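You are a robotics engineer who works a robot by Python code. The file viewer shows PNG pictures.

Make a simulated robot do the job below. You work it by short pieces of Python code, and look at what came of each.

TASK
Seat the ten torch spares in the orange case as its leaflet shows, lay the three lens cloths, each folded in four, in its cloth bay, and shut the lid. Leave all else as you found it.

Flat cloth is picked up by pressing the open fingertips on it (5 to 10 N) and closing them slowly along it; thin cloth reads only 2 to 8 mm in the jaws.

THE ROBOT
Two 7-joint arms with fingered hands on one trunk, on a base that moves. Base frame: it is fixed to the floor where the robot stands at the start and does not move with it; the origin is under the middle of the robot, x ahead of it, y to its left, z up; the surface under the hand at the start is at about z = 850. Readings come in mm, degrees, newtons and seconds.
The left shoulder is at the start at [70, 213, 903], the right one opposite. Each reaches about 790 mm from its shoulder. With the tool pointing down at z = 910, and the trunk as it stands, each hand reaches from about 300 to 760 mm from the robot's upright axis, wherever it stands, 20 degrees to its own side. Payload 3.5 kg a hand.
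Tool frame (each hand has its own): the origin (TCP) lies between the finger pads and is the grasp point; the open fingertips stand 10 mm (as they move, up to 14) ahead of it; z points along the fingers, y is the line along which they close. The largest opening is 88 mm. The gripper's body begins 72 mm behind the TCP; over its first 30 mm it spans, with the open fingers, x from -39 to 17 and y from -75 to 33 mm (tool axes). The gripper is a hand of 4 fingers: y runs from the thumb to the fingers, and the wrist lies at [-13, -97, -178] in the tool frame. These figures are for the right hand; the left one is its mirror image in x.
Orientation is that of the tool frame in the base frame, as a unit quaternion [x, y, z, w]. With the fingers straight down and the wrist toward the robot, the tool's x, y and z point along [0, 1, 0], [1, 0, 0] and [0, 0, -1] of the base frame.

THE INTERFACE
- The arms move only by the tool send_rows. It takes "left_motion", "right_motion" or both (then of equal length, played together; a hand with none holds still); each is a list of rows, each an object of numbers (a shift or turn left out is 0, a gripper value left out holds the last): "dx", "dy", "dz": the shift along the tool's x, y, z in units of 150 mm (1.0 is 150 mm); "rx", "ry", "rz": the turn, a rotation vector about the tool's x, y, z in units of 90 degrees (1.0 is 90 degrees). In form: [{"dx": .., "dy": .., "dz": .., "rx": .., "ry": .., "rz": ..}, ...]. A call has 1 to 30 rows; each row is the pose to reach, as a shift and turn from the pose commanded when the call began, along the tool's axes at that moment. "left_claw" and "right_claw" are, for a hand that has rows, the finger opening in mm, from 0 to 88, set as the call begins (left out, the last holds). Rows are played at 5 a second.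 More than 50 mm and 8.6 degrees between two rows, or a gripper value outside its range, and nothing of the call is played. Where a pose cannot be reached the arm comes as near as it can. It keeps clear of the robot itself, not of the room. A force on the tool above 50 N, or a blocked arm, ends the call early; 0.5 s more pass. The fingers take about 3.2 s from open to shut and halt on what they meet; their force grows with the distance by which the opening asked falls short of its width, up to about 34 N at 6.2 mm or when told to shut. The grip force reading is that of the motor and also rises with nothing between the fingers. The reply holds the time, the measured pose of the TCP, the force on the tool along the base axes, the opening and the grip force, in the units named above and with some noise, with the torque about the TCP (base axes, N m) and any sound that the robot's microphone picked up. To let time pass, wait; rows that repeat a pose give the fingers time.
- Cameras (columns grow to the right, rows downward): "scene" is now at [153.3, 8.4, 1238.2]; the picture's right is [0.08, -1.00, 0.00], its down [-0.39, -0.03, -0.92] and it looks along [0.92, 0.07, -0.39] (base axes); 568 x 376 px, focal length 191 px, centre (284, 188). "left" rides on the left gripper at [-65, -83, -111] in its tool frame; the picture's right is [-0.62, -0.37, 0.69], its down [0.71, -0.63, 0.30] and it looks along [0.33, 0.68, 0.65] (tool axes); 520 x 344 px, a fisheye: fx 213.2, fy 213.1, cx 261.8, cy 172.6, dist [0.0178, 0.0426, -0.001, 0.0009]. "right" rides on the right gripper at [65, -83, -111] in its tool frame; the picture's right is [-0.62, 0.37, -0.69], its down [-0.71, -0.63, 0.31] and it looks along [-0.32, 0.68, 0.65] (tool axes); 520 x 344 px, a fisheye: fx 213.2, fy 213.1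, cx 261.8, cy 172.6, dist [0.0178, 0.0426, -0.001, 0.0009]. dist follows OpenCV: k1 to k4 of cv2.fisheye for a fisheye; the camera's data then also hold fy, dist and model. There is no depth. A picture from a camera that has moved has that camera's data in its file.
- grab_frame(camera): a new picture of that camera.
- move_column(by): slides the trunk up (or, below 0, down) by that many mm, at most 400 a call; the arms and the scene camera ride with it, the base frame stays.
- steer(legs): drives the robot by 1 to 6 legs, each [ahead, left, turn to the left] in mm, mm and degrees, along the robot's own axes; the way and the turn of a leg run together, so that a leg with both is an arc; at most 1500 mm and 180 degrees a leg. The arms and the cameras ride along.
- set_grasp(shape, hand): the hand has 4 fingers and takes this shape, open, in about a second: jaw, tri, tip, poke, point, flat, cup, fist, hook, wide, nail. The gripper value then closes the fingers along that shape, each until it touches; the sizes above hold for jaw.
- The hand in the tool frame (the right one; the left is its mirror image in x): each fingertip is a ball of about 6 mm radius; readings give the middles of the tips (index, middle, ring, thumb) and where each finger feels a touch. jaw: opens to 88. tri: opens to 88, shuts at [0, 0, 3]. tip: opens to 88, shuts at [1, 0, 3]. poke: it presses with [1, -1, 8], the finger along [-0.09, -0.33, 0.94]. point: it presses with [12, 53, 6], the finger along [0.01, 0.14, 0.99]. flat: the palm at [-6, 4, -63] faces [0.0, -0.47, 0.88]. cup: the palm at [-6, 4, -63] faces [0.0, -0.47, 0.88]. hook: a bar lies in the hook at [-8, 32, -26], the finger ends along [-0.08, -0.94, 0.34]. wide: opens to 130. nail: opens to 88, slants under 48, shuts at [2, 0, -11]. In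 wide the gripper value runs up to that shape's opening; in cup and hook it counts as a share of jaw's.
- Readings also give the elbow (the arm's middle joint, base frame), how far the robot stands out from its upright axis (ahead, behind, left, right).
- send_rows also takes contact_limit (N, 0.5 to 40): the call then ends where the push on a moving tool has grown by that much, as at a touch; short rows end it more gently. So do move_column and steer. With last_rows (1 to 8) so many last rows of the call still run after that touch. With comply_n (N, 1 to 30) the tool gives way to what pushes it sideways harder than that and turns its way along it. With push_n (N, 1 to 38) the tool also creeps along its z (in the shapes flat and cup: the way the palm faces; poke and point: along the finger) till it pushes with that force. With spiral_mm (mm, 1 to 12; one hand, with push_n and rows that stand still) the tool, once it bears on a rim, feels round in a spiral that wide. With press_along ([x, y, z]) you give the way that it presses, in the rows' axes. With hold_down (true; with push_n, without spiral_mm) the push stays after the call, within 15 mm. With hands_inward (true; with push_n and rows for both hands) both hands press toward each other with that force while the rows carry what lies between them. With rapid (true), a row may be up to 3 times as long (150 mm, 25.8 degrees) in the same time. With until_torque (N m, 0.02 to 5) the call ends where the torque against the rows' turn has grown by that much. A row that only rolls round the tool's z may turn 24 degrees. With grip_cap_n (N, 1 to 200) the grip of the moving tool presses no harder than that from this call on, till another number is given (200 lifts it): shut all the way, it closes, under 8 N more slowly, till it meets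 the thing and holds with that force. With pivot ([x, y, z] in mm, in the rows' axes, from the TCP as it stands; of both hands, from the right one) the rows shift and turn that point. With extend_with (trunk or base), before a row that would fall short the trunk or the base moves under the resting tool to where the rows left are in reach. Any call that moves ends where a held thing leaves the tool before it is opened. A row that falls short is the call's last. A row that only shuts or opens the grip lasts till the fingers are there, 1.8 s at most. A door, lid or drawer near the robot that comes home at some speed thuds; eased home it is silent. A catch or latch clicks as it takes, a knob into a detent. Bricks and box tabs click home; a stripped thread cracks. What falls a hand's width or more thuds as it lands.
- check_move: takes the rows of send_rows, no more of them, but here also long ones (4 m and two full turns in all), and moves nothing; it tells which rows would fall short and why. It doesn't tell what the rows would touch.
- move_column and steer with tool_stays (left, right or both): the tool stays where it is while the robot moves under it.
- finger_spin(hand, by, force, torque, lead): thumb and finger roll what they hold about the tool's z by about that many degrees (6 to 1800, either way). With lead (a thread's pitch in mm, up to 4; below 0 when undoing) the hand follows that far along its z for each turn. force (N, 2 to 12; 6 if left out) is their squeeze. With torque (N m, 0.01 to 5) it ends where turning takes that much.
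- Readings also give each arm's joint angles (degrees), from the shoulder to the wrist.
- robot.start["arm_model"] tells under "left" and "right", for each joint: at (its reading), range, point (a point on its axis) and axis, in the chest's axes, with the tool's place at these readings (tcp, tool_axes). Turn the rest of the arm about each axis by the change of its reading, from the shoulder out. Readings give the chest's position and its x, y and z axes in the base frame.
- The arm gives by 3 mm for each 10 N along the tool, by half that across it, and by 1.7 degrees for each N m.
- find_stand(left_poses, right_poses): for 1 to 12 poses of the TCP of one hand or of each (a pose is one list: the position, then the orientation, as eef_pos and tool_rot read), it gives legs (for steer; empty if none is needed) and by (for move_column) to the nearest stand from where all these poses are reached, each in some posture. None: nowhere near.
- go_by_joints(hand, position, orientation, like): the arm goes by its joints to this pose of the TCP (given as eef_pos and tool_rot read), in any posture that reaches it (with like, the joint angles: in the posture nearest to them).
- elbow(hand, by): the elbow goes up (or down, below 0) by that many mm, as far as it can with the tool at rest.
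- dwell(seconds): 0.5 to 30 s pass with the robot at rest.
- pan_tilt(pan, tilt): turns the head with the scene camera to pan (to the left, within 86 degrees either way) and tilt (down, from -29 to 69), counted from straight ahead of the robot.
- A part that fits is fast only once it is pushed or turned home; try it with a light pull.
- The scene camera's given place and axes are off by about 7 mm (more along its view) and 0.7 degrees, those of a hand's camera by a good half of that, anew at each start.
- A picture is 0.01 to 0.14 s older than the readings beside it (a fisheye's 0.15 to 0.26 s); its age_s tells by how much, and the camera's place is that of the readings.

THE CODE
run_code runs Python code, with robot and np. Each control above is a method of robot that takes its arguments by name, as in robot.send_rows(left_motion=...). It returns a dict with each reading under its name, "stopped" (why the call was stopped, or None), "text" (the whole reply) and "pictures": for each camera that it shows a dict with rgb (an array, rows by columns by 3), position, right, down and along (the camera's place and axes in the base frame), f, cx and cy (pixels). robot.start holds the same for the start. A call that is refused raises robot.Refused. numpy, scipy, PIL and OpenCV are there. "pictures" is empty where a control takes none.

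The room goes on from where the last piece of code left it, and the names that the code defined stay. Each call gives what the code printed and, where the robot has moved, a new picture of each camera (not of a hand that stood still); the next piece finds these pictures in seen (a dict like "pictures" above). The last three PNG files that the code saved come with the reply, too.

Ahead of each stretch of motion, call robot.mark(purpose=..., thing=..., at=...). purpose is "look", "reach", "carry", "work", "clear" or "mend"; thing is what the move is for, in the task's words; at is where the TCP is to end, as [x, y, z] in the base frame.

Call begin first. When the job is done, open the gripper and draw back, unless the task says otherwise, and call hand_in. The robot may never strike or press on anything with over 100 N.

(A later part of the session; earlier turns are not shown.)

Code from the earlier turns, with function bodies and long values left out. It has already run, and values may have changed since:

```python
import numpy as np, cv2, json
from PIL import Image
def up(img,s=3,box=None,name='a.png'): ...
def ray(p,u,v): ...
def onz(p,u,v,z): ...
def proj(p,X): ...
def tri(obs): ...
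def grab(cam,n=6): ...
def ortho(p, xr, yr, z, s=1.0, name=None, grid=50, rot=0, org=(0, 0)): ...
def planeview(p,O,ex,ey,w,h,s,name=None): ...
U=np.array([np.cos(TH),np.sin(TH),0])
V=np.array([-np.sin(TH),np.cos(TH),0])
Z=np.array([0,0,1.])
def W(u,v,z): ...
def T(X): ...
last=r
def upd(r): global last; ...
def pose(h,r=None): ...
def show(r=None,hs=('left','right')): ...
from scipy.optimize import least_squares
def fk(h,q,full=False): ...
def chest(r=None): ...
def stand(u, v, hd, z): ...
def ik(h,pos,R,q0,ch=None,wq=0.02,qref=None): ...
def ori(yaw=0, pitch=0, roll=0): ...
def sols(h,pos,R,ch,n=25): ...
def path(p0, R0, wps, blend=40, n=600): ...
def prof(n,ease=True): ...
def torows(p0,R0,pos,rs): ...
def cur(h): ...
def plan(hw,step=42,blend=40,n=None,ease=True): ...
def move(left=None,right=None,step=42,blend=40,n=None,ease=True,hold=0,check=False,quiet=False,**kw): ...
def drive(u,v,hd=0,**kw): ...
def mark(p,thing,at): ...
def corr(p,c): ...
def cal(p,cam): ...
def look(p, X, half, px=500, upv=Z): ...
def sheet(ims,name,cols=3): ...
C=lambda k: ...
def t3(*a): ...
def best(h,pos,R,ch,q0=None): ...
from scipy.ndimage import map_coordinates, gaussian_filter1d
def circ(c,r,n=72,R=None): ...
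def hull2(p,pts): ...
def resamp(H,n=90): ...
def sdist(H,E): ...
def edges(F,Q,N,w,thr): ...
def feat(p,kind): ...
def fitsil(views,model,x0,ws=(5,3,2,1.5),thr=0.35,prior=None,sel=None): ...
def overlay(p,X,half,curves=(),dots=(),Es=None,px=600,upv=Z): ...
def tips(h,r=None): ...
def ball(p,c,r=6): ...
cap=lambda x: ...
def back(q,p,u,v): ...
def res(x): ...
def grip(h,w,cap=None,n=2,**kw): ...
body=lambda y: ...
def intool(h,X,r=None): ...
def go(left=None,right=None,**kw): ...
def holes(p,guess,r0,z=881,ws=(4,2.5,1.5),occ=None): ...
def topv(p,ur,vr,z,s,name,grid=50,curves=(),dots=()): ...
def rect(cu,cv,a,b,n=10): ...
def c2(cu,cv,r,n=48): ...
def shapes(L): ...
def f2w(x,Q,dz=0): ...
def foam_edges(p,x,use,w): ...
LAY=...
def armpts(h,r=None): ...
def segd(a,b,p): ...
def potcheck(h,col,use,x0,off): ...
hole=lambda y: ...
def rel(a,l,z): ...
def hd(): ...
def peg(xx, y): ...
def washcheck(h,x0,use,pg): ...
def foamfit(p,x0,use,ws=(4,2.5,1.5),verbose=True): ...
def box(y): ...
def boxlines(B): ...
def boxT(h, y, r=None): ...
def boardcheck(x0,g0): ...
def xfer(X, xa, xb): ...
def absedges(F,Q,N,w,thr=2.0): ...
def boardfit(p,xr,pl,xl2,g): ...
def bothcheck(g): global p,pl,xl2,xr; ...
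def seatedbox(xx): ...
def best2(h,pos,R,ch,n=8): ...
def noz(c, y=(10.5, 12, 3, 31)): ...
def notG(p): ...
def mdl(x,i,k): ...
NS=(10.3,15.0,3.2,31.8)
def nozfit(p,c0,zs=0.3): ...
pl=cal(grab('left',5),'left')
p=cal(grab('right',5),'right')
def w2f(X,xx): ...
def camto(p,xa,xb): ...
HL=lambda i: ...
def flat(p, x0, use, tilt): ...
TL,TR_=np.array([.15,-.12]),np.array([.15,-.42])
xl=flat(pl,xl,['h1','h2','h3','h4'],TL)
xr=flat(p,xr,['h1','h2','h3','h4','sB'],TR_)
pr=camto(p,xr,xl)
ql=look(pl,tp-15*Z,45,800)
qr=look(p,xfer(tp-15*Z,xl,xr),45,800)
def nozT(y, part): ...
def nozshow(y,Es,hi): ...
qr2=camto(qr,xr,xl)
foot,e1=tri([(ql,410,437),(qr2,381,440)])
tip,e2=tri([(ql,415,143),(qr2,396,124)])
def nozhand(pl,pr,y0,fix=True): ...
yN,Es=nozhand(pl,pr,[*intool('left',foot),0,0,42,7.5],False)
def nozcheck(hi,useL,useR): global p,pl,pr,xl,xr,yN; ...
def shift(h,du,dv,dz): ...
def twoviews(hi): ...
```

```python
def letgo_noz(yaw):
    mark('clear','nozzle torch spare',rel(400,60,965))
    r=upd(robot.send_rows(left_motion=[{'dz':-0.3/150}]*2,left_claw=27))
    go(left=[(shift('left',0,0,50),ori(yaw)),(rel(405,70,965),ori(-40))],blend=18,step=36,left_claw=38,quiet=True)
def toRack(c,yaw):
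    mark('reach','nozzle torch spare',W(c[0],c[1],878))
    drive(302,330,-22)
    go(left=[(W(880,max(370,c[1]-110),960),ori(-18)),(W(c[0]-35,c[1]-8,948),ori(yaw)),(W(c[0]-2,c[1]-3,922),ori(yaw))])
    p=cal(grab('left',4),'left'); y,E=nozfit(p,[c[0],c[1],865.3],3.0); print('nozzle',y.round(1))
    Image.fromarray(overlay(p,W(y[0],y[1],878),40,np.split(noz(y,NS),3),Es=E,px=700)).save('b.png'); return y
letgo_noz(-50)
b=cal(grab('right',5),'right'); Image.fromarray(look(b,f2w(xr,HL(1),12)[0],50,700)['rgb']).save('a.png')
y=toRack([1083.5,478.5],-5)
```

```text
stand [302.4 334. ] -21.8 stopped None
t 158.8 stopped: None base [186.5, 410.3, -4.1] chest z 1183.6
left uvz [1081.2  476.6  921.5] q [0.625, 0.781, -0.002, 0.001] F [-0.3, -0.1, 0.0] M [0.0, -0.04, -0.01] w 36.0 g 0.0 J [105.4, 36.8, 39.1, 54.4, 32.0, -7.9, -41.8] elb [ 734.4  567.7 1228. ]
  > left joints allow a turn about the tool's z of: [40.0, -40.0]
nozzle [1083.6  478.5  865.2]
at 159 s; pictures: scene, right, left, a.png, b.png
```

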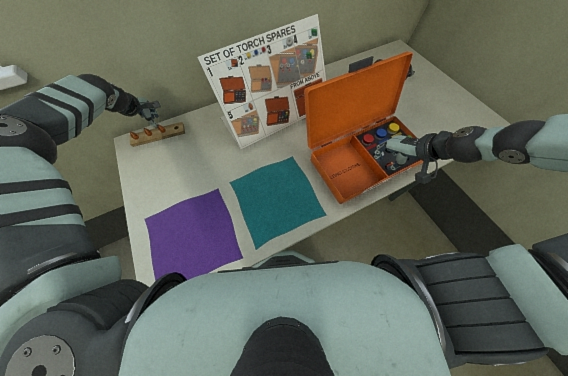

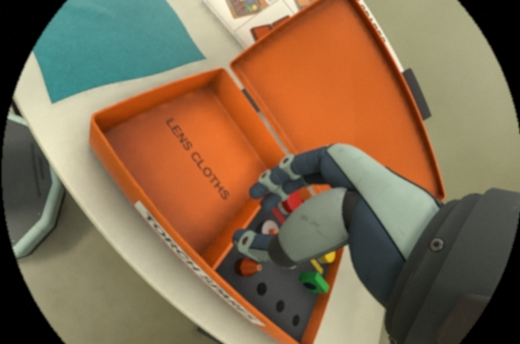

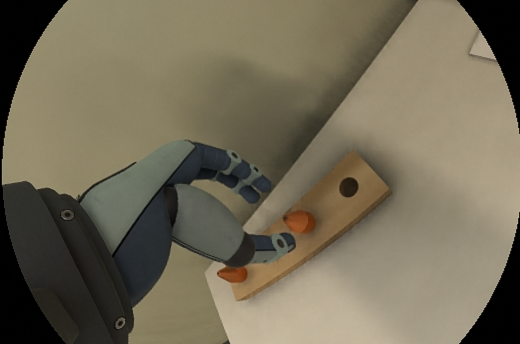

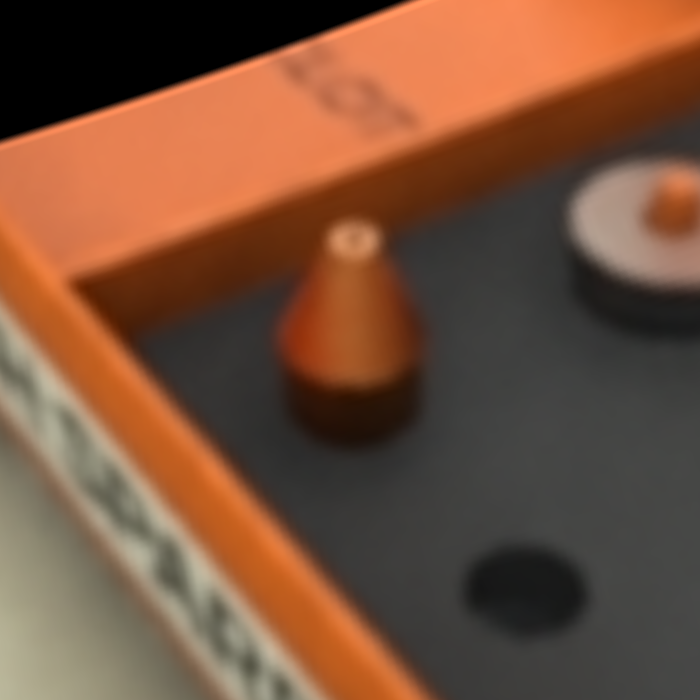

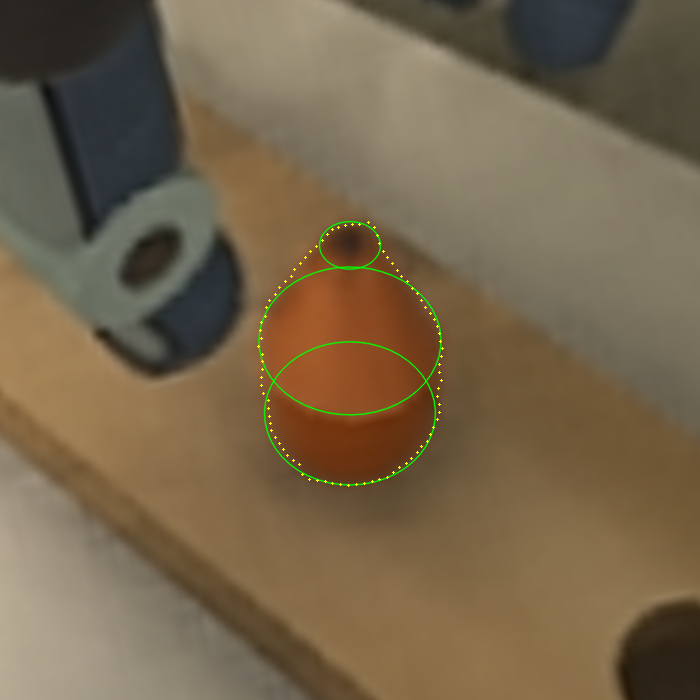

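```python
def takeNoz(y,yaw):
    mark('reach','nozzle torch spare',W(y[0],y[1],878))
    go(left=[(W(y[0],y[1],903),ori(yaw)),(W(y[0],y[1],878),ori(yaw))],step=16,blend=10,quiet=True)
    p=cal(grab('left',4),'left'); y2,E=nozfit(p,y,3.0); print(y2.round(1),intool('left',W(*y2)))
    assert np.linalg.norm(y2[:2]-y[:2])<5
    move(left=[(W(y2[0],y2[1],877.8),ori(yaw))],n=1,hold=4,left_claw=5,grip_cap_n=12); print(last['left_fingertips'])
    assert 11<last['left_gripper_width']<19
    return y2
def toCase(y2,yaw,hi,st_,yaw2):
    h=T(f2w(xl,HL(hi))[0])
    mark('carry','nozzle torch spare',W(h[0],h[1],890))
    go(left=[(W(y2[0],y2[1],900),ori(yaw))],step=8,ease=False,quiet=True)
    go(left=[(W(y2[0],y2[1],935),ori(yaw)),(W(y2[0]-45,y2[1]-15,955),ori(yaw-3)),(W(880,max(370,y2[1]-130),962),ori(-25)),(rel(400,40,965),ori(-48))],blend=25,quiet=True)
    print('w',last['left_gripper_width']); assert last['left_gripper_width']>11
    drive(*st_)
    go(left=[(W(h[0]+6,h[1]+8,955),ori(yaw2)),(W(h[0]+1.5,h[1]+1,935),ori(yaw2)),(W(h[0]+1.5,h[1]+1,911),ori(yaw2))],step=30,blend=15,hold=1)
y2=takeNoz(y,-5)
toCase(y2,-5,2,(258,0,-18),-50)
d=nozcheck(2,['h3','h4'],['h3','h4','sB'])
```

```text
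[1085.9  479.7  860.5] [ 1.09  0.84 17.36]
t 161.7 stopped: None base [186.5, 410.3, -4.1] chest z 1183.6
left uvz [1085.3  479.5  877.6] q [0.625, 0.781, 0.001, -0.001] F [-0.5, -0.1, 0.1] M [-0.01, -0.01, -0.01] w 13.9 g 8.3 J [98.2, 34.9, 38.7, 48.9, 27.2, -7.9, -41.0] elb [ 739.2  556.7 1197. ]
  > left_touch: [[-6.5, 10.1, 4.4], [3.4, 8.5, 2.5], -, [-1.2, -9.3, 1.8]]
  > left joints allow a turn about the tool's z of: [30.0, -40.0]
[[-7.2, 13.0, 4.0], [7.6, 11.3, 1.9], [20.9, -6.0, -50.6], [1.3, -14.5, 2.4]]
w 10.3
Traceback (most recent call last):
  File "code76", line 19, in <module>
    toCase(y2,-5,2,(258,0,-18),-50)
    ~~~~~~^^^^^^^^^^^^^^^^^^^^^^^^^
  File "code76", line 15, in toCase
    print('w',last['left_gripper_width']); assert last['left_gripper_width']>11
                                                  ^^^^^^^^^^^^^^^^^^^^^^^^^^^^^
AssertionError
at 167 s; pictures: scene, left
```

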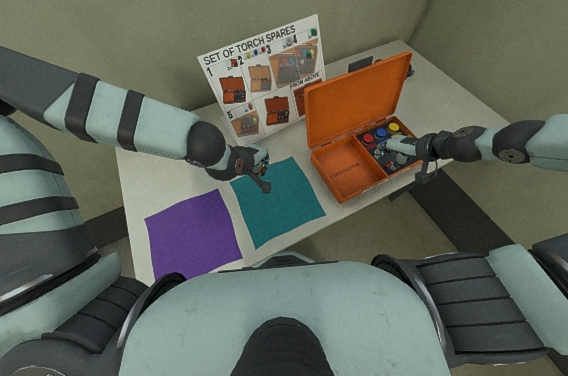

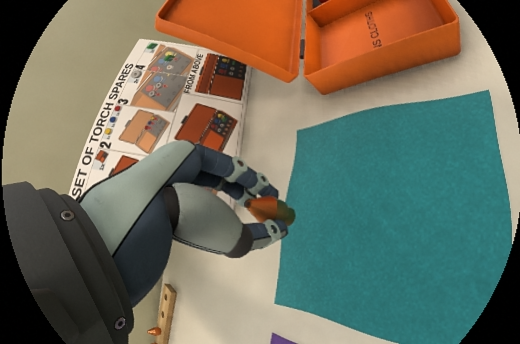

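```python
show(None,('left',)); print(last['left_fingertips'])
a=cal(grab('left',5),'left'); Image.fromarray(look(a,pose('left')[0]-5*Z,40,900)['rgb']).save('a.png')
```

```text
t 166.9 stopped: None base [186.5, 410.3, -4.1] chest z 1183.3
left uvz [689.  222.3 964.8] q [0.867, 0.498, -0.001, -0.003] F [0.1, 0.2, -0.3] M [-0.02, 0.02, -0.01] w 10.3 g 11.7 J [126.2, 19.3, 56.6, 134.9, 48.2, 25.2, -7.6] elb [ 698.4  487.6 1340.1]
  > left_touch: [[-5.3, 10.0, 4.2], [4.9, 8.1, 2.9], -, [-0.4, -10.4, 2.6]]
  > left joints allow a turn about the tool's z of: [170.0, -100.0]
[[-7.2, 13.0, 4.0], [8.2, 11.2, 2.2], [20.6, -4.3, -54.7], [0.4, -14.0, 2.6]]
at 167 s; pictures: a.png
```

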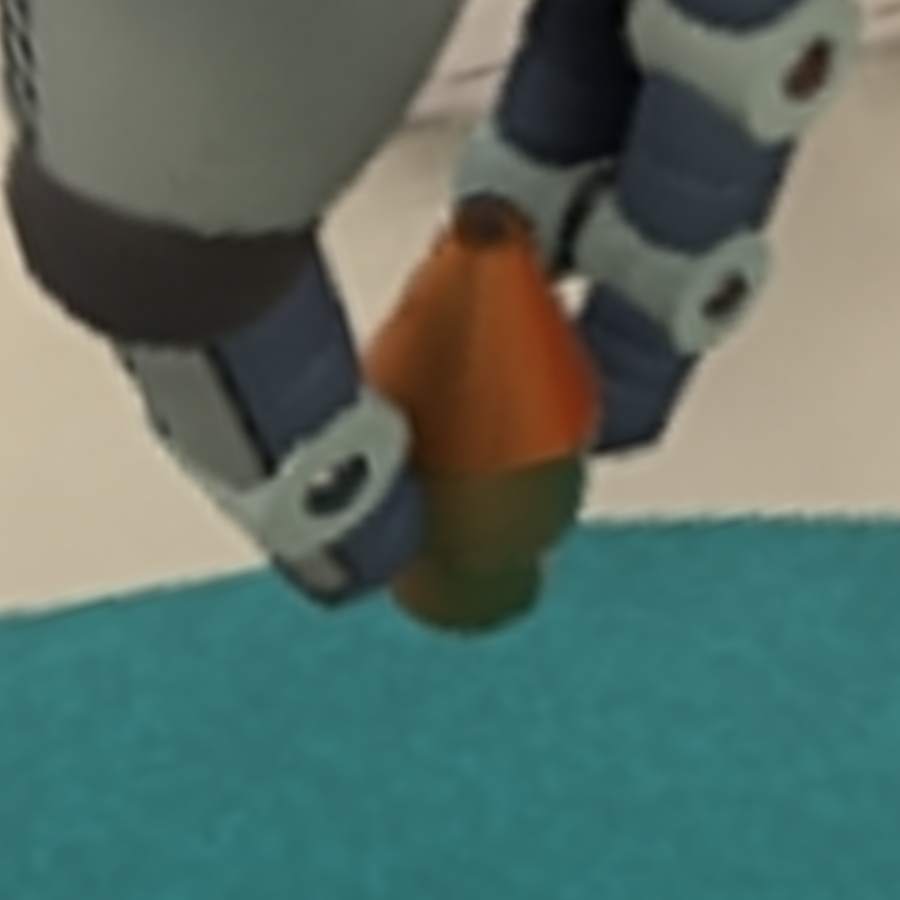

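```python
def toHole(hi,st_,yaw2):
    h=T(f2w(xl,HL(hi))[0]); mark('carry','nozzle torch spare',W(h[0],h[1],890))
    drive(*st_)
    go(left=[(W(h[0]+6,h[1]+8,955),ori(yaw2)),(W(h[0]+1.5,h[1]+1,935),ori(yaw2)),(W(h[0]+1.5,h[1]+1,911),ori(yaw2))],step=30,blend=15,hold=1)
toHole(2,(258,0,-18),-50)
d=nozcheck(2,['h3','h4'],['h3','h4','sB'])
```

```text
stand [259.4   0.4] -17.9 stopped None
t 172.0 stopped: None base [247.0, 79.2, -0.2] chest z 1182.5
left uvz [ 555.3 -221.5  911.1] q [0.876, 0.483, 0.001, 0.002] F [-0.1, -0.1, -0.2] M [0.01, 0.0, 0.0] w 11.0 g 12.0 J [118.8, -15.9, 62.7, 117.2, 52.3, 26.9, 8.8] elb [ 596.5    3.8 1304. ]
  > left_touch: [[-6.0, 8.6, 4.0], [4.7, 7.1, 2.8], -, [-1.7, -10.7, 2.3]]
  > left joints allow a turn about the tool's z of: [140.0, -10.0]
foam [ 6.7775e+02 -2.4160e+02  8.7709e+02  6.0000e-02  1.5000e-01 -1.2000e-01] 0.07 {'h3': 56, 'h4': 59}
foam [ 6.8257e+02 -2.4480e+02  8.8015e+02  4.1000e-01  1.5000e-01 -4.2000e-01] 0.06 {'h3': 60, 'h4': 60, 'sB': 54}
nozzle [-2.64 -1.56 22.08  7.   -3.81 41.73  6.23] foot-hole [-1.3 -0.4 12.1] tip-foot [ 5.4 -2.1 41.3] tcp [ 555.3 -221.5  911.1]
at 172 s; pictures: scene, right, left, a.png
```

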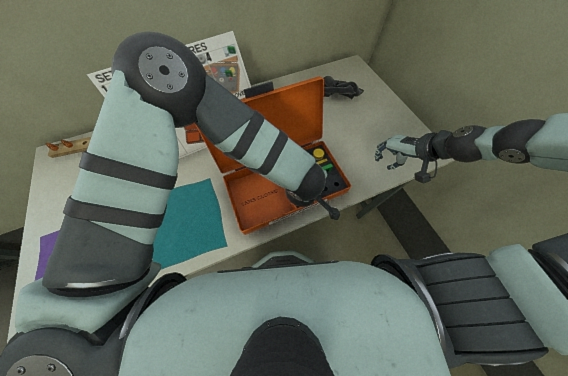

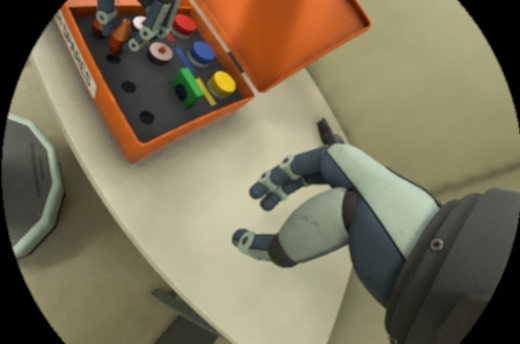

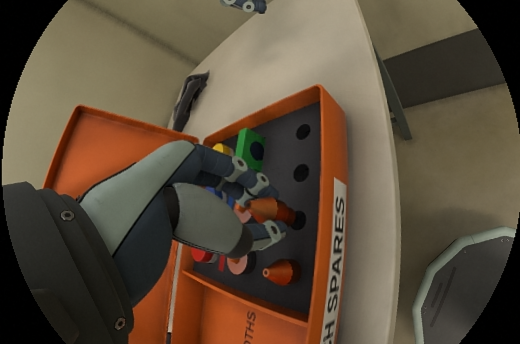

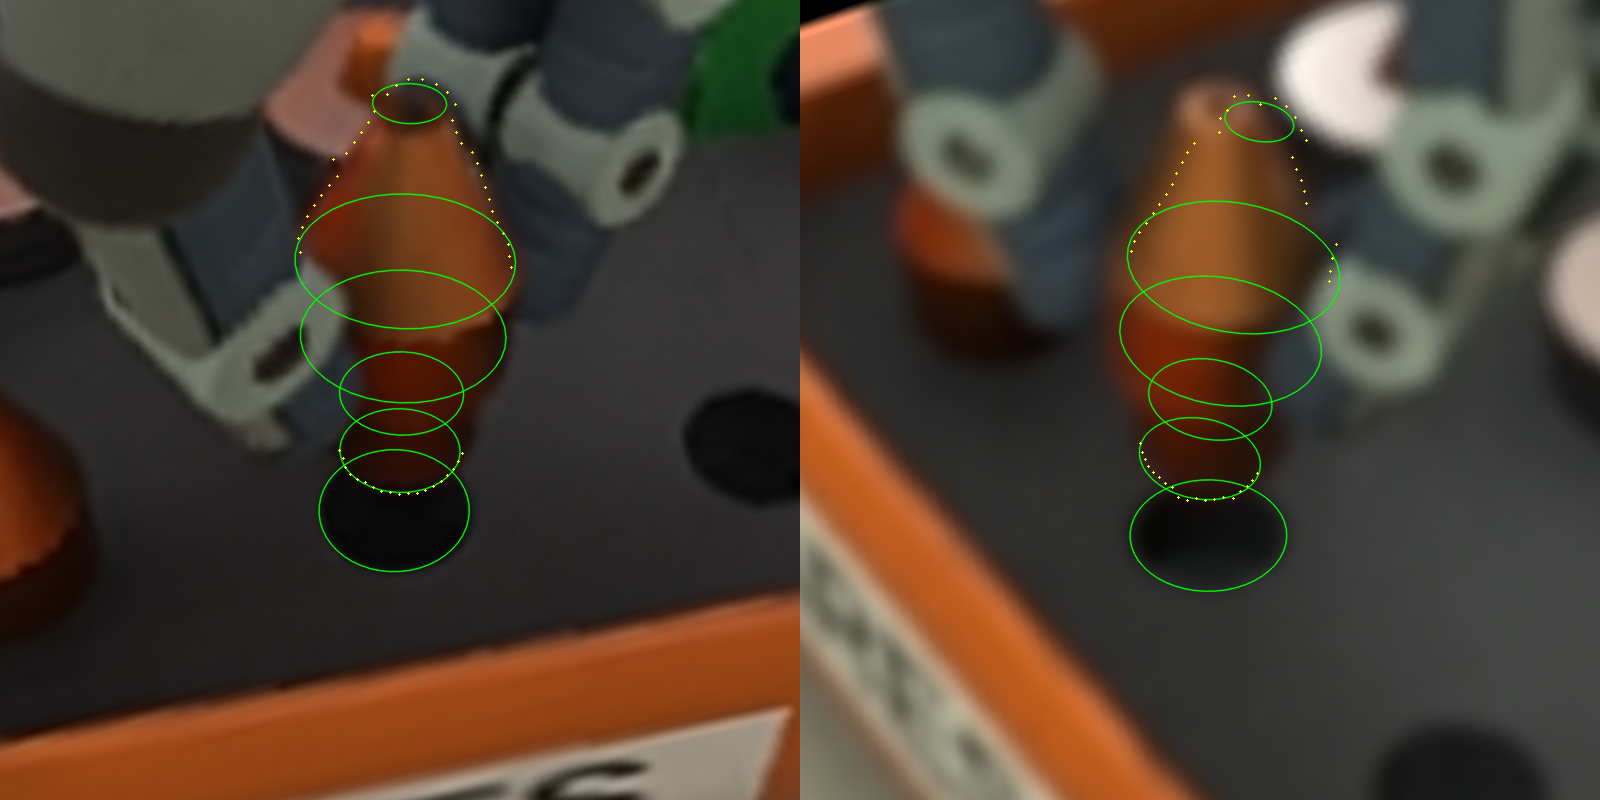

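```python
def lowerin(du,dv,yaw,depth):
    go(left=[(shift('left',du,dv,-2),ori(yaw)),(shift('left',du,dv,-depth),ori(yaw))],step=3.5,blend=1,ease=False,contact_limit=4)
lowerin(0.3,0.9,-50,28)
a,b=twoviews(2)
```

```text
t 174.3 stopped: stopped in row 9 (left hand): the force on the tool changed by as much as was asked; the commanded pose now lies on the row's line, as far along as the tool got base [247.0, 79.2, -0.2] chest z 1182.2
left uvz [ 555.4 -221.1  889.4] q [0.876, 0.482, -0.003, -0.002] F [-0.2, -0.1, 0.1] M [-0.02, -0.04, 0.0] w 11.5 g 12.4 J [112.7, -15.2, 62.0, 115.3, 53.9, 30.2, 6.0] elb [ 608.4    3.1 1277. ]
  > left_touch: [[-6.3, 9.3, 3.8], [5.1, 6.6, 4.3], -, [-1.0, -10.8, 3.4]]
  > left joints allow a turn about the tool's z of: [130.0, -10.0]
  > stopped in row 9 (left hand): the force on the tool changed by as much as was asked; the commanded pose now lies on the row's line, as far along as the tool got
at 174 s; pictures: scene, left, a.png
```

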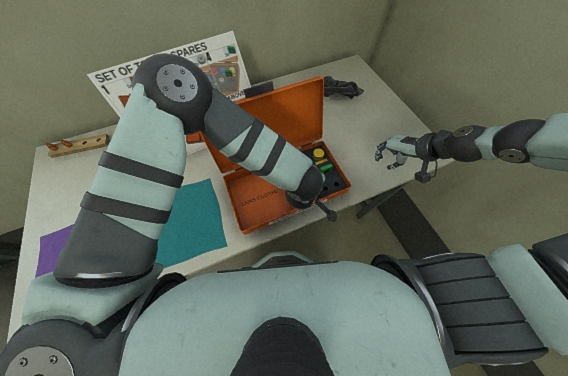

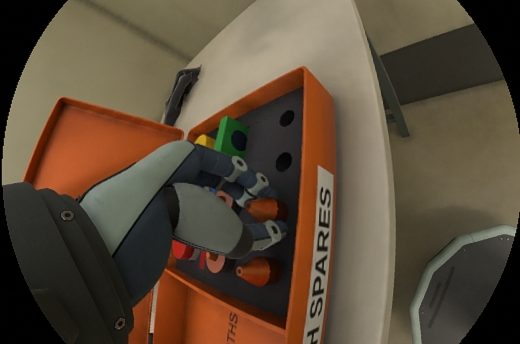

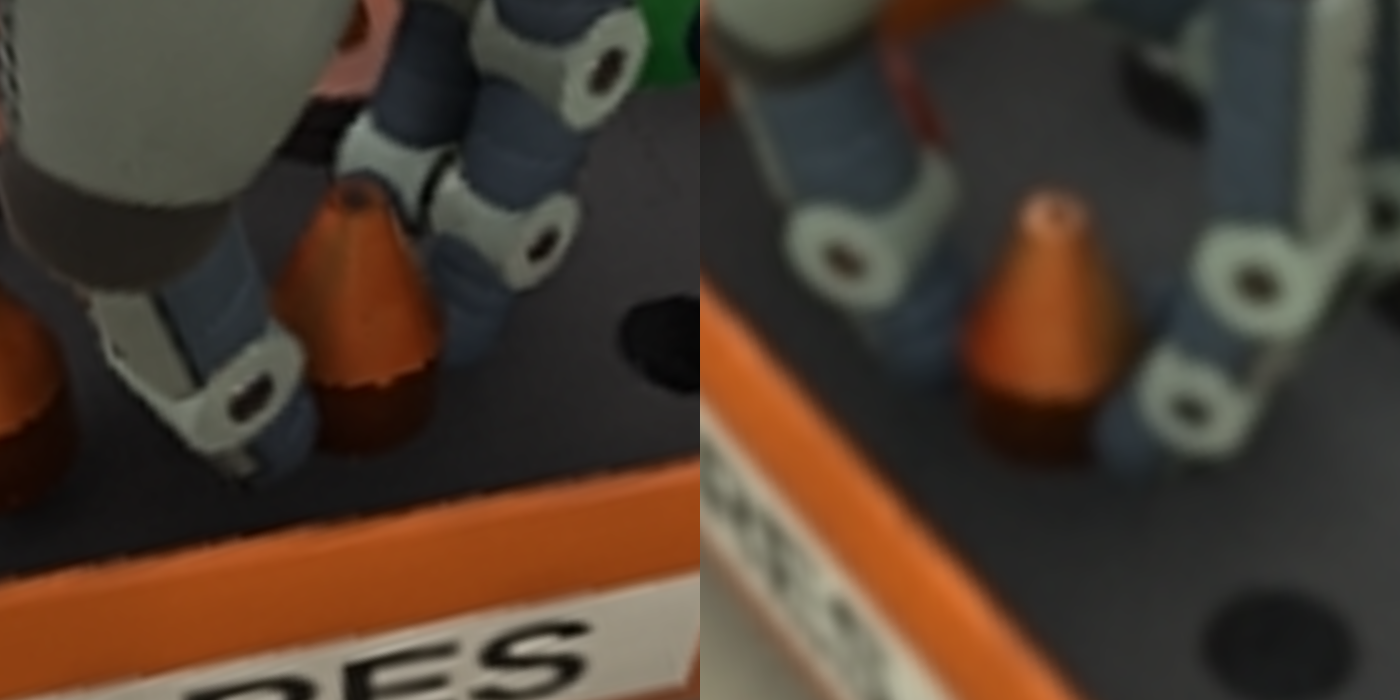

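```python
def nozfit(p,c0,zs=None):
    y=np.array(c0[:2],float); z=865.0; G=p['rgb'][...,1].astype(float)
    for it,w in enumerate((6,3,2,1.5)):
        Q,N=resamp(hull2(p,noz([*y,z],NS)),90)
        E=edges(notG(p),Q,N,w,0.2) if it<3 else absedges(G,Q,N,w)
        y=least_squares(lambda t:sdist(hull2(p,noz([*t,z],NS)),E),y,loss='cauchy',f_scale=0.4).x
    return np.r_[y,z],E
letgo_noz(-50)
b=cal(grab('right',5),'right'); Image.fromarray(look(b,f2w(xr,HL(2),12)[0],60,700)['rgb']).save('a.png')
y=toRack([1090.6,528.6],0)
```

```text
stand [300.6 332.8] -21.9 stopped None
t 184.4 stopped: None base [185.2, 408.4, -4.2] chest z 1180.8
left uvz [1089.   526.2  921.5] q [0.592, 0.806, -0.002, 0.001] F [-0.1, 0.0, 0.2] M [-0.01, 0.0, 0.0] w 37.2 g 0.2 J [104.3, 40.8, 40.7, 50.0, 33.8, -9.2, -44.5] elb [ 731.7  582.2 1218. ]
  > left joints allow a turn about the tool's z of: [40.0, -40.0]
nozzle [1092.3  529.2  865. ]
at 184 s; pictures: scene, right, left, a.png, b.png
```

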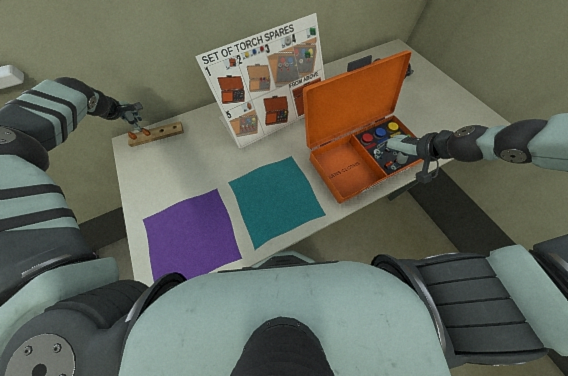

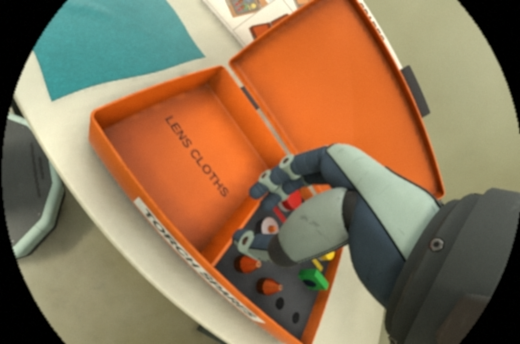

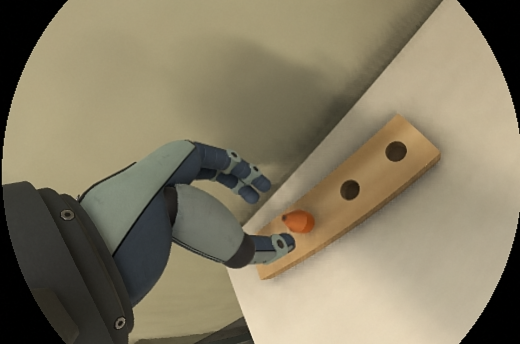

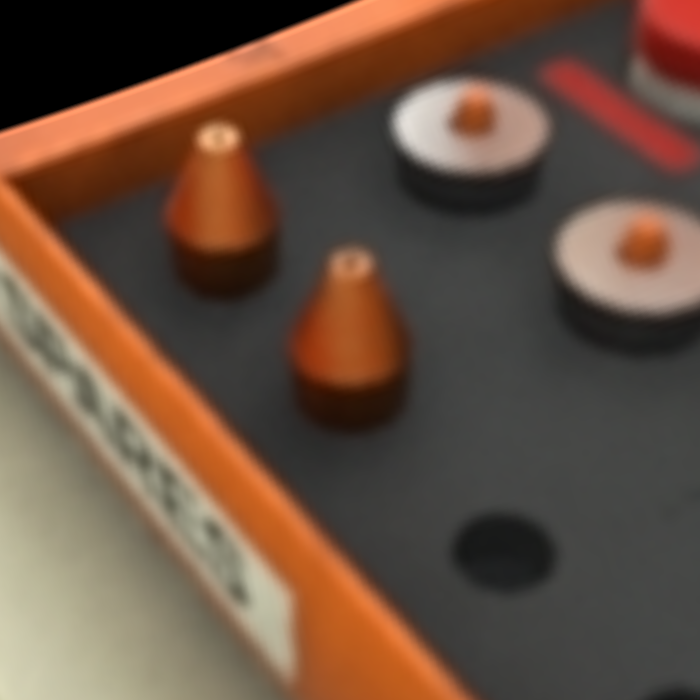

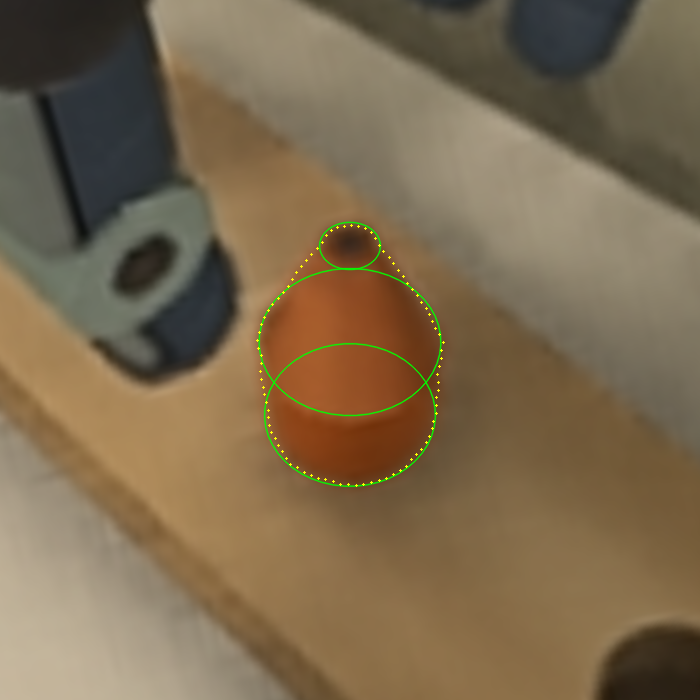

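```python
def liftNoz(y2,yaw):
    mark('carry','nozzle torch spare',rel(400,40,965))
    go(left=[(W(y2[0],y2[1],900),ori(yaw))],step=8,ease=False,quiet=True)
    go(left=[(W(y2[0],y2[1],935),ori(yaw)),(W(y2[0]-45,y2[1]-15,955),ori(yaw-3)),(W(880,max(370,y2[1]-130),962),ori(-25)),(rel(400,40,965),ori(-48))],blend=25,quiet=True)
    print('w',last['left_gripper_width']); assert last['left_gripper_width']>8
def guide(hi):
    global pl,p
    pl=cal(grab('left',5),'left');p=cal(grab('right',5),'right'); ims=[]
    for q,xx in((pl,xl),(p,xr)):
        c=T(f2w(xx,HL(hi))[0]); best_=None; Y=q['rgb'].astype(float)@[.3,.59,.11]
        for du in np.arange(-7,7.1,1):
            for dv in np.arange(-7,7.1,1):
                a=proj(q,circ(W(c[0]+du,c[1]+dv,c[2]),6.8,24))-.5;b=proj(q,circ(W(c[0]+du,c[1]+dv,c[2]),10,24))-.5
                sc=np.mean(np.clip(np.minimum(map_coordinates(Y,b.T[::-1],order=1),60)-map_coordinates(Y,a.T[::-1],order=1),-5,15))
                if best_ is None or sc>best_[0]: best_=(sc,c[0]+du,c[1]+dv)
        dn=proj(q,W(*c))-proj(q,W(*c)+10*Z); dn/=np.linalg.norm(dn); cen=proj(q,W(best_[1],best_[2],c[2]))
        y,e,Es=fitsil([(q,-np.minimum(Y,80))],lambda y:circ(W(y[0],y[1],c[2]),LAY['rh']),best_[1:],ws=(2,1.5),thr=0.15,sel=lambda E:(E-cen)@dn>-2)
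        H=W(y[0],y[1],c[2]); v=look(q,H+18*Z,32,800); im=np.ascontiguousarray((255*(v['rgb']/255.)**0.7).astype(np.uint8))
        for k in (-7.5,0,7.5):
            a,b=proj(v,H+k*v['right']),proj(v,H+k*v['right']+(55 if k==0 else 22)*Z); cv2.line(im,tuple(a.round().astype(int).tolist()),tuple(b.round().astype(int).tolist()),(0,255,0),1)
        cv2.polylines(im,[proj(v,circ(H,LAY['rh'])).round().astype(np.int32)],True,(0,255,255),1); ims.append(im)
        print('hole',T(H),'view right =',(np.array([v['right']@U,v['right']@V])).round(2),'12.5 px/mm')
    sheet(ims,'a.png',2)
y2=takeNoz(y,0); liftNoz(y2,0)
toHole(3,(255,-25,-15),-48)
guide(3)
```

```text
[1090.8  528.9  865. ] [-0.42 -0.82 12.9 ]
t 187.8 stopped: None base [185.2, 408.4, -4.2] chest z 1180.8
left uvz [1090.8  528.7  878. ] q [0.59, 0.807, -0.001, 0.0] F [-0.2, 0.0, 0.2] M [-0.02, -0.01, -0.02] w 16.1 g 11.7 J [97.3, 39.2, 40.6, 45.7, 28.8, -8.9, -42.8] elb [ 736.1  573.2 1190.1]
  > left_touch: [[-7.6, 10.9, 2.6], [5.0, 8.8, 2.1], -, [0.2, -9.0, 1.6]]
  > left joints allow a turn about the tool's z of: [30.0, -30.0]
[[-8.2, 13.9, 2.8], [6.6, 13.1, 1.9], [21.6, -6.1, -52.1], [-0.4, -12.8, 1.9]]
w 16.6
stand [258.8 -22.5] -15.3 stopped None
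t 198.2 stopped: None base [253.4, 57.2, 2.4] chest z 1181.2
left uvz [ 555.2 -265.4  910.6] q [0.868, 0.497, 0.0, -0.001] F [0.2, -0.2, -0.4] M [0.03, 0.01, 0.0] w 14.6 g 11.8 J [113.7, -19.0, 67.5, 108.5, 57.1, 24.8, 4.0] elb [ 593.9  -17.4 1280.1]
  > left_touch: [[-5.4, 10.8, 3.4], [4.8, 8.7, 1.8], -, [-0.1, -9.0, 2.1]]
  > left joints allow a turn about the tool's z of: [120.0, 0.0]
hole [ 555.7 -264.9  877. ] view right = [-0.16 -0.99] 12.5 px/mm
hole [ 558.8 -267.5  880.1] view right = [ 0.81 -0.58] 12.5 px/mm
at 198 s; pictures: scene, right, left, a.png
```

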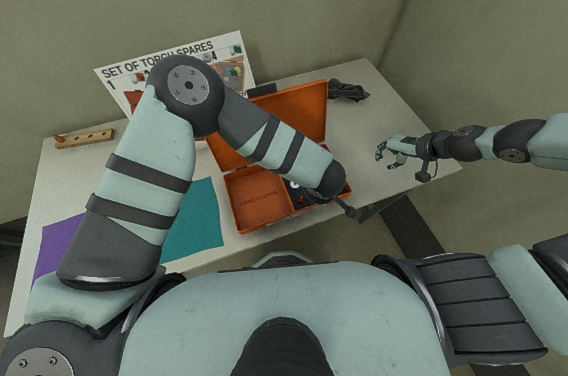

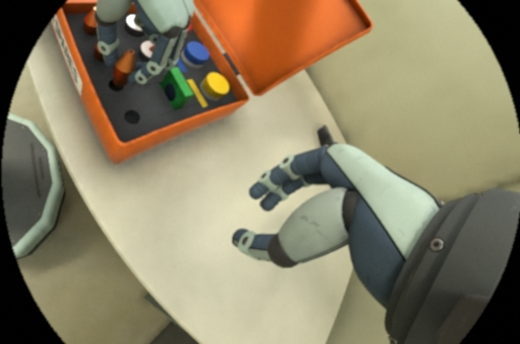

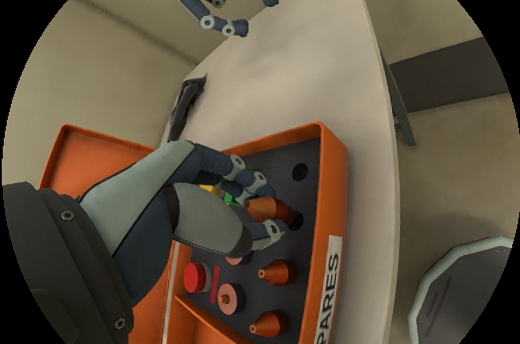

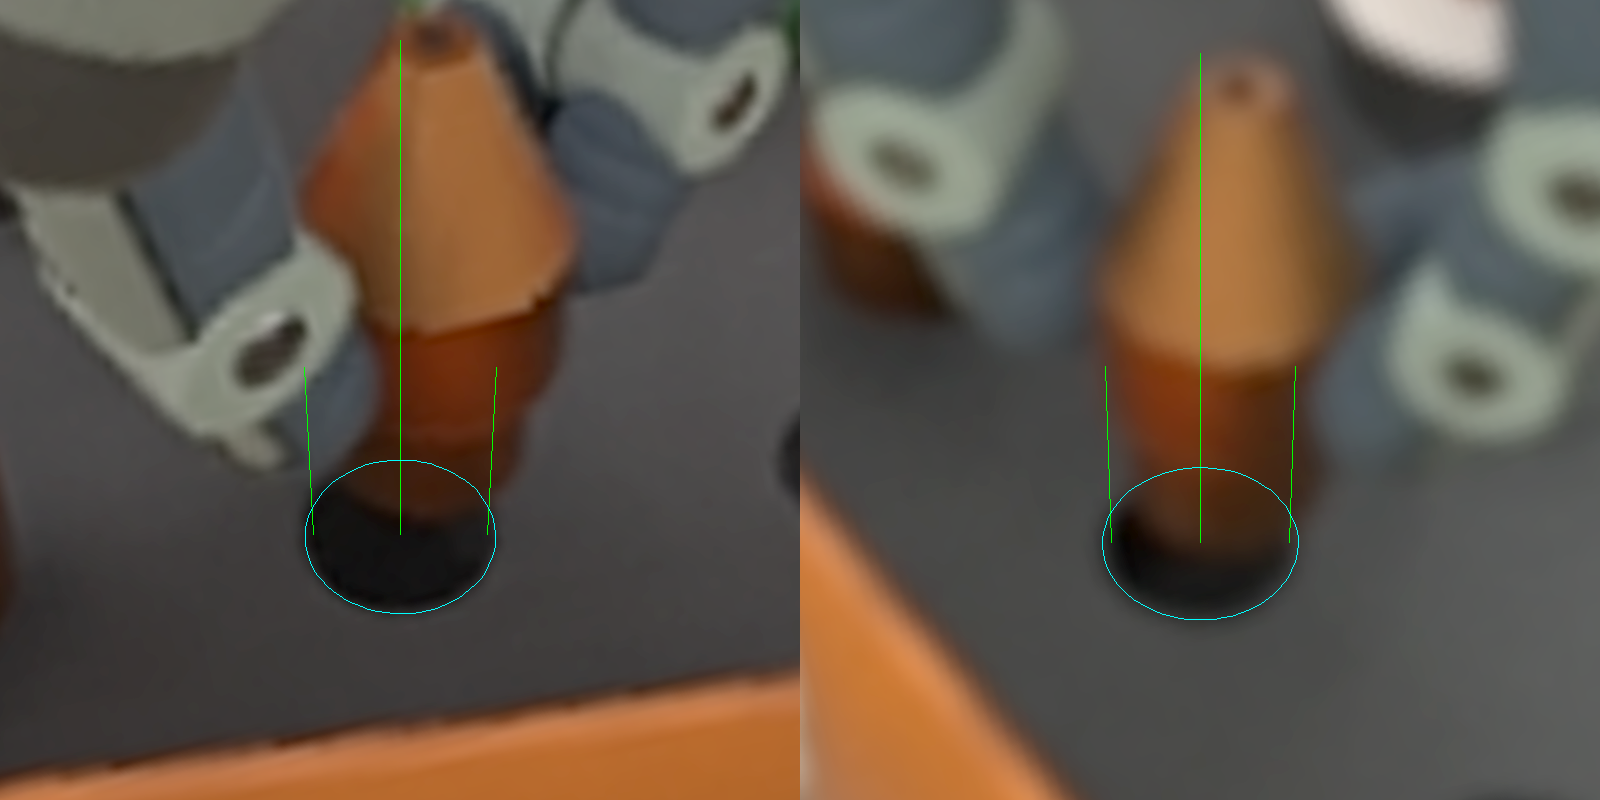

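```python
go(left=[(shift('left',-0.9,2.7,-3.5),ori(-48))],n=2,hold=1)
guide(3)
```

```text
t 199.0 stopped: None base [253.4, 57.2, 2.4] chest z 1181.2
left uvz [ 555.  -262.5  907.4] q [0.867, 0.498, 0.0, -0.001] F [-0.1, 0.1, -0.4] M [-0.01, -0.02, -0.02] w 14.6 g 12.1 J [111.9, -18.3, 68.1, 108.9, 58.6, 26.2, 3.6] elb [ 598.7  -15.6 1273. ]
  > left_touch: [[-6.4, 11.4, 2.9], [5.4, 9.2, 3.1], -, [-0.4, -8.9, 2.7]]
  > left joints allow a turn about the tool's z of: [120.0, 0.0]
hole [ 556.7 -264.2  877. ] view right = [-0.17 -0.99] 12.5 px/mm
hole [ 559.8 -267.4  880.1] view right = [ 0.81 -0.58] 12.5 px/mm
at 199 s; pictures: scene, left, a.png
```

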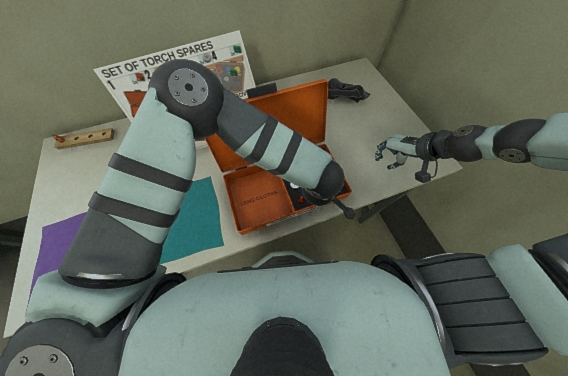

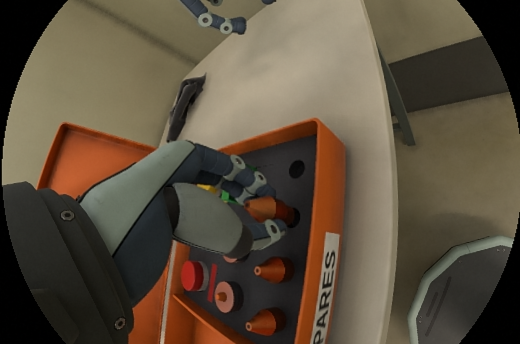

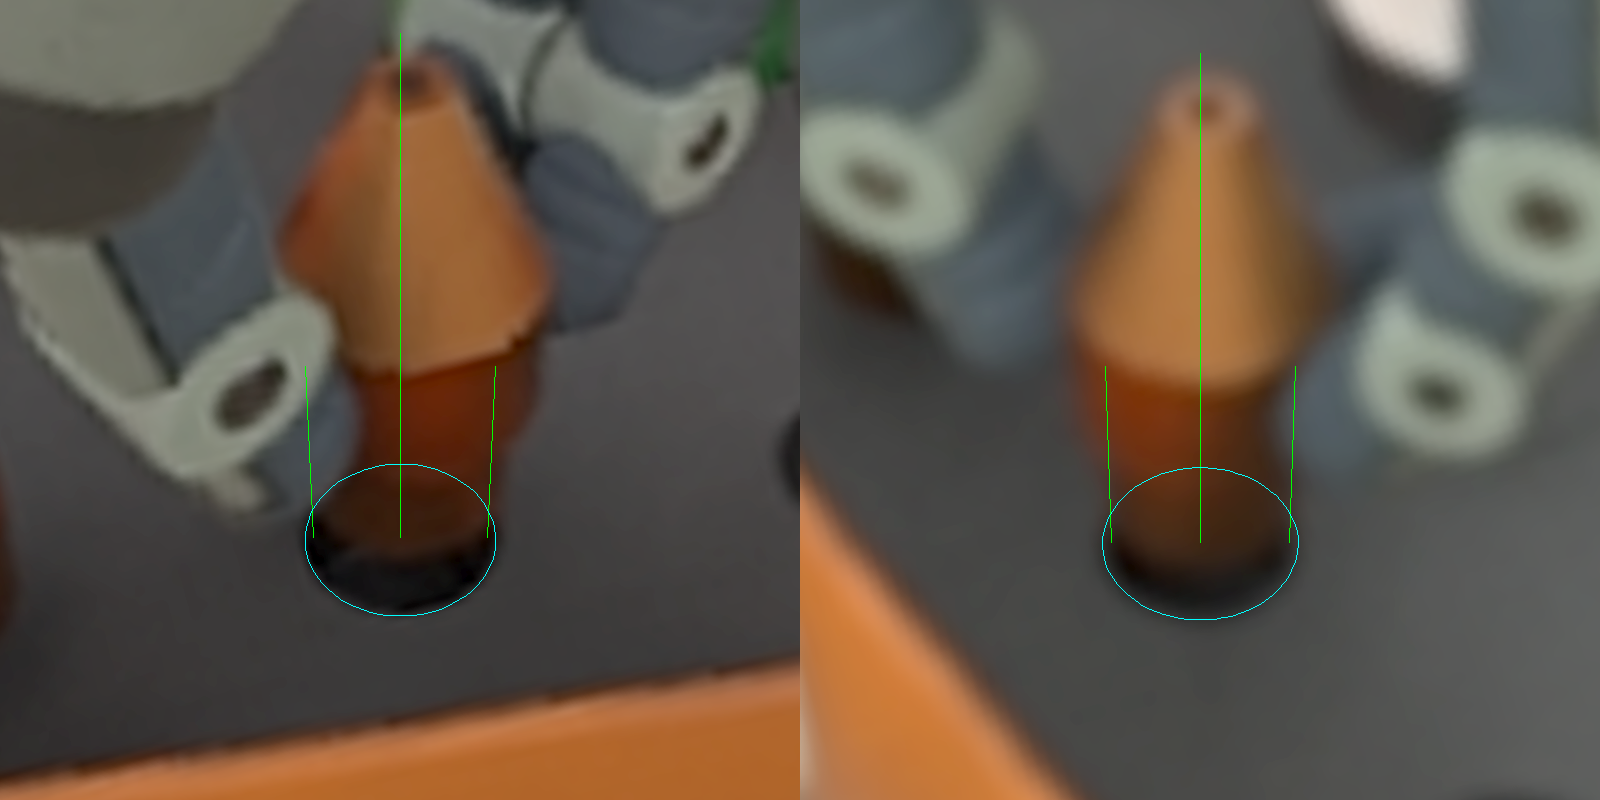

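```python
lowerin(0.5,0.8,-48,24)
a,b=twoviews(3)
```

```text
t 200.9 stopped: stopped in row 7 (left hand): the force on the tool changed by as much as was asked; the commanded pose now lies on the row's line, as far along as the tool got base [253.4, 57.2, 2.4] chest z 1181.4
left uvz [ 554.7 -262.1  889.7] q [0.868, 0.497, 0.0, 0.0] F [0.3, -1.6, 0.9] M [-0.02, 0.01, -0.01] w 14.9 g 11.9 J [106.6, -17.8, 67.7, 107.5, 60.1, 29.9, 1.2] elb [ 607.   -15.3 1248.9]
  > left_touch: [[-6.0, 10.3, 3.5], [4.9, 9.7, 3.6], -, [-0.1, -8.6, 1.6]]
  > left joints allow a turn about the tool's z of: [130.0, -10.0]
  > stopped in row 7 (left hand): the force on the tool changed by as much as was asked; the commanded pose now lies on the row's line, as far along as the tool got
at 201 s; pictures: scene, left, a.png
```

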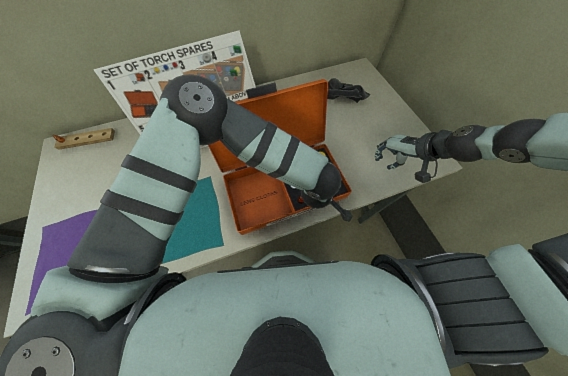

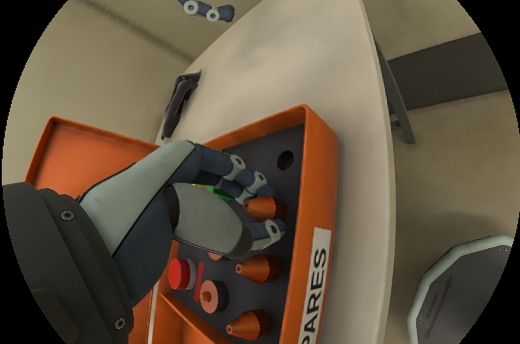

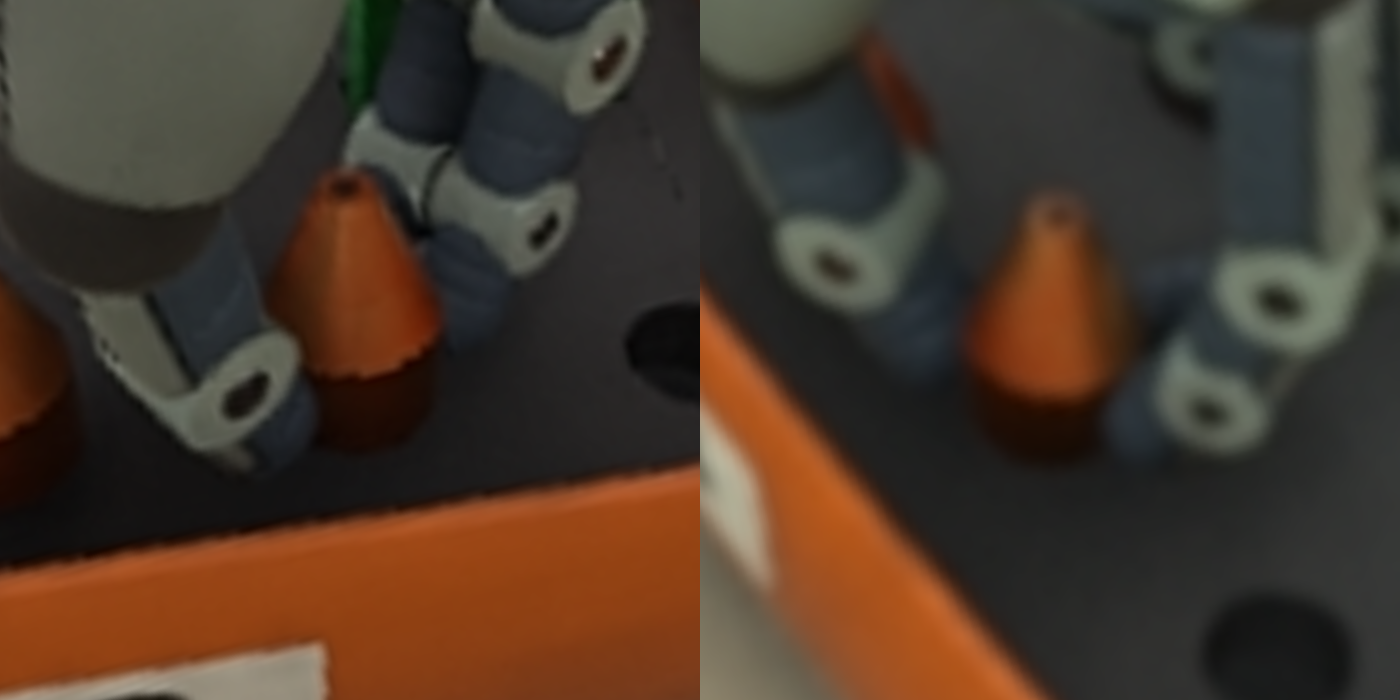

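```python
for st_ in ((250,-70,-10),(245,-90,-8),(250,-60,-14)): print(st_,best2('left',W(555,-307,890),ori(-35),stand(*st_,1181)),best2('left',W(555,-307,950),ori(-35),stand(*st_,1181)))
letgo_noz(-48)
b=cal(grab('right',5),'right'); Image.fromarray(look(b,f2w(xr,HL(2),12)[0],70,700)['rgb']).save('a.png')
c=[1098,578.5];yaw=5
mark('reach','nozzle torch spare',W(c[0],c[1],878))
drive(305,338,-22.5)
go(left=[(W(880,450,960),ori(-15)),(W(c[0]-35,c[1]-8,948),ori(yaw)),(W(c[0]-2,c[1]-3,922),ori(yaw))])
p=cal(grab('left',4),'left'); y,E=nozfit(p,c); print('nozzle',y.round(1))
Image.fromarray(overlay(p,W(y[0],y[1],878),40,np.split(noz(y,NS),3),Es=E,px=700)).save('b.png')
```

```text
(250, -70, -10) ([97.0, -23.0, 76.0, 97.0, 76.0, 33.0, 5.0], 0.0, [584.6, -56.7, 1205.1]) ([110.0, -22.0, 80.0, 101.0, 75.0, 22.0, 10.0], 0.0, [573.9, -51.5, 1266.7])
(245, -90, -8) ([101.0, -22.0, 72.0, 101.0, 71.0, 31.0, 7.0], 0.0, [578.6, -61.9, 1224.2]) ([110.0, -20.0, 80.0, 104.0, 74.0, 22.0, 9.0], 0.0, [572.8, -52.1, 1270.0])
(250, -60, -14) ([102.0, -23.0, 71.0, 98.0, 72.0, 28.0, 11.0], 0.0, [582.1, -68.8, 1228.3]) ([110.0, -21.0, 79.0, 101.0, 76.0, 21.0, 12.0], 0.0, [579.6, -57.4, 1269.1])
stand [302.3 339.7] -22.1 stopped None
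t 211.5 stopped: None base [184.7, 415.5, -4.4] chest z 1182.1
left uvz [1096.2  576.2  921.2] q [0.554, 0.833, -0.002, 0.002] F [-0.3, 0.0, 0.1] M [-0.01, -0.04, -0.01] w 36.7 g 0.2 J [99.0, 43.5, 51.2, 41.5, 39.3, -8.0, -51.8] elb [ 731.5  598.  1200.1]
  > left joints allow a turn about the tool's z of: [30.0, -30.0]
nozzle [1100.4  577.2  865. ]
at 212 s; pictures: scene, right, left, a.png, b.png
```

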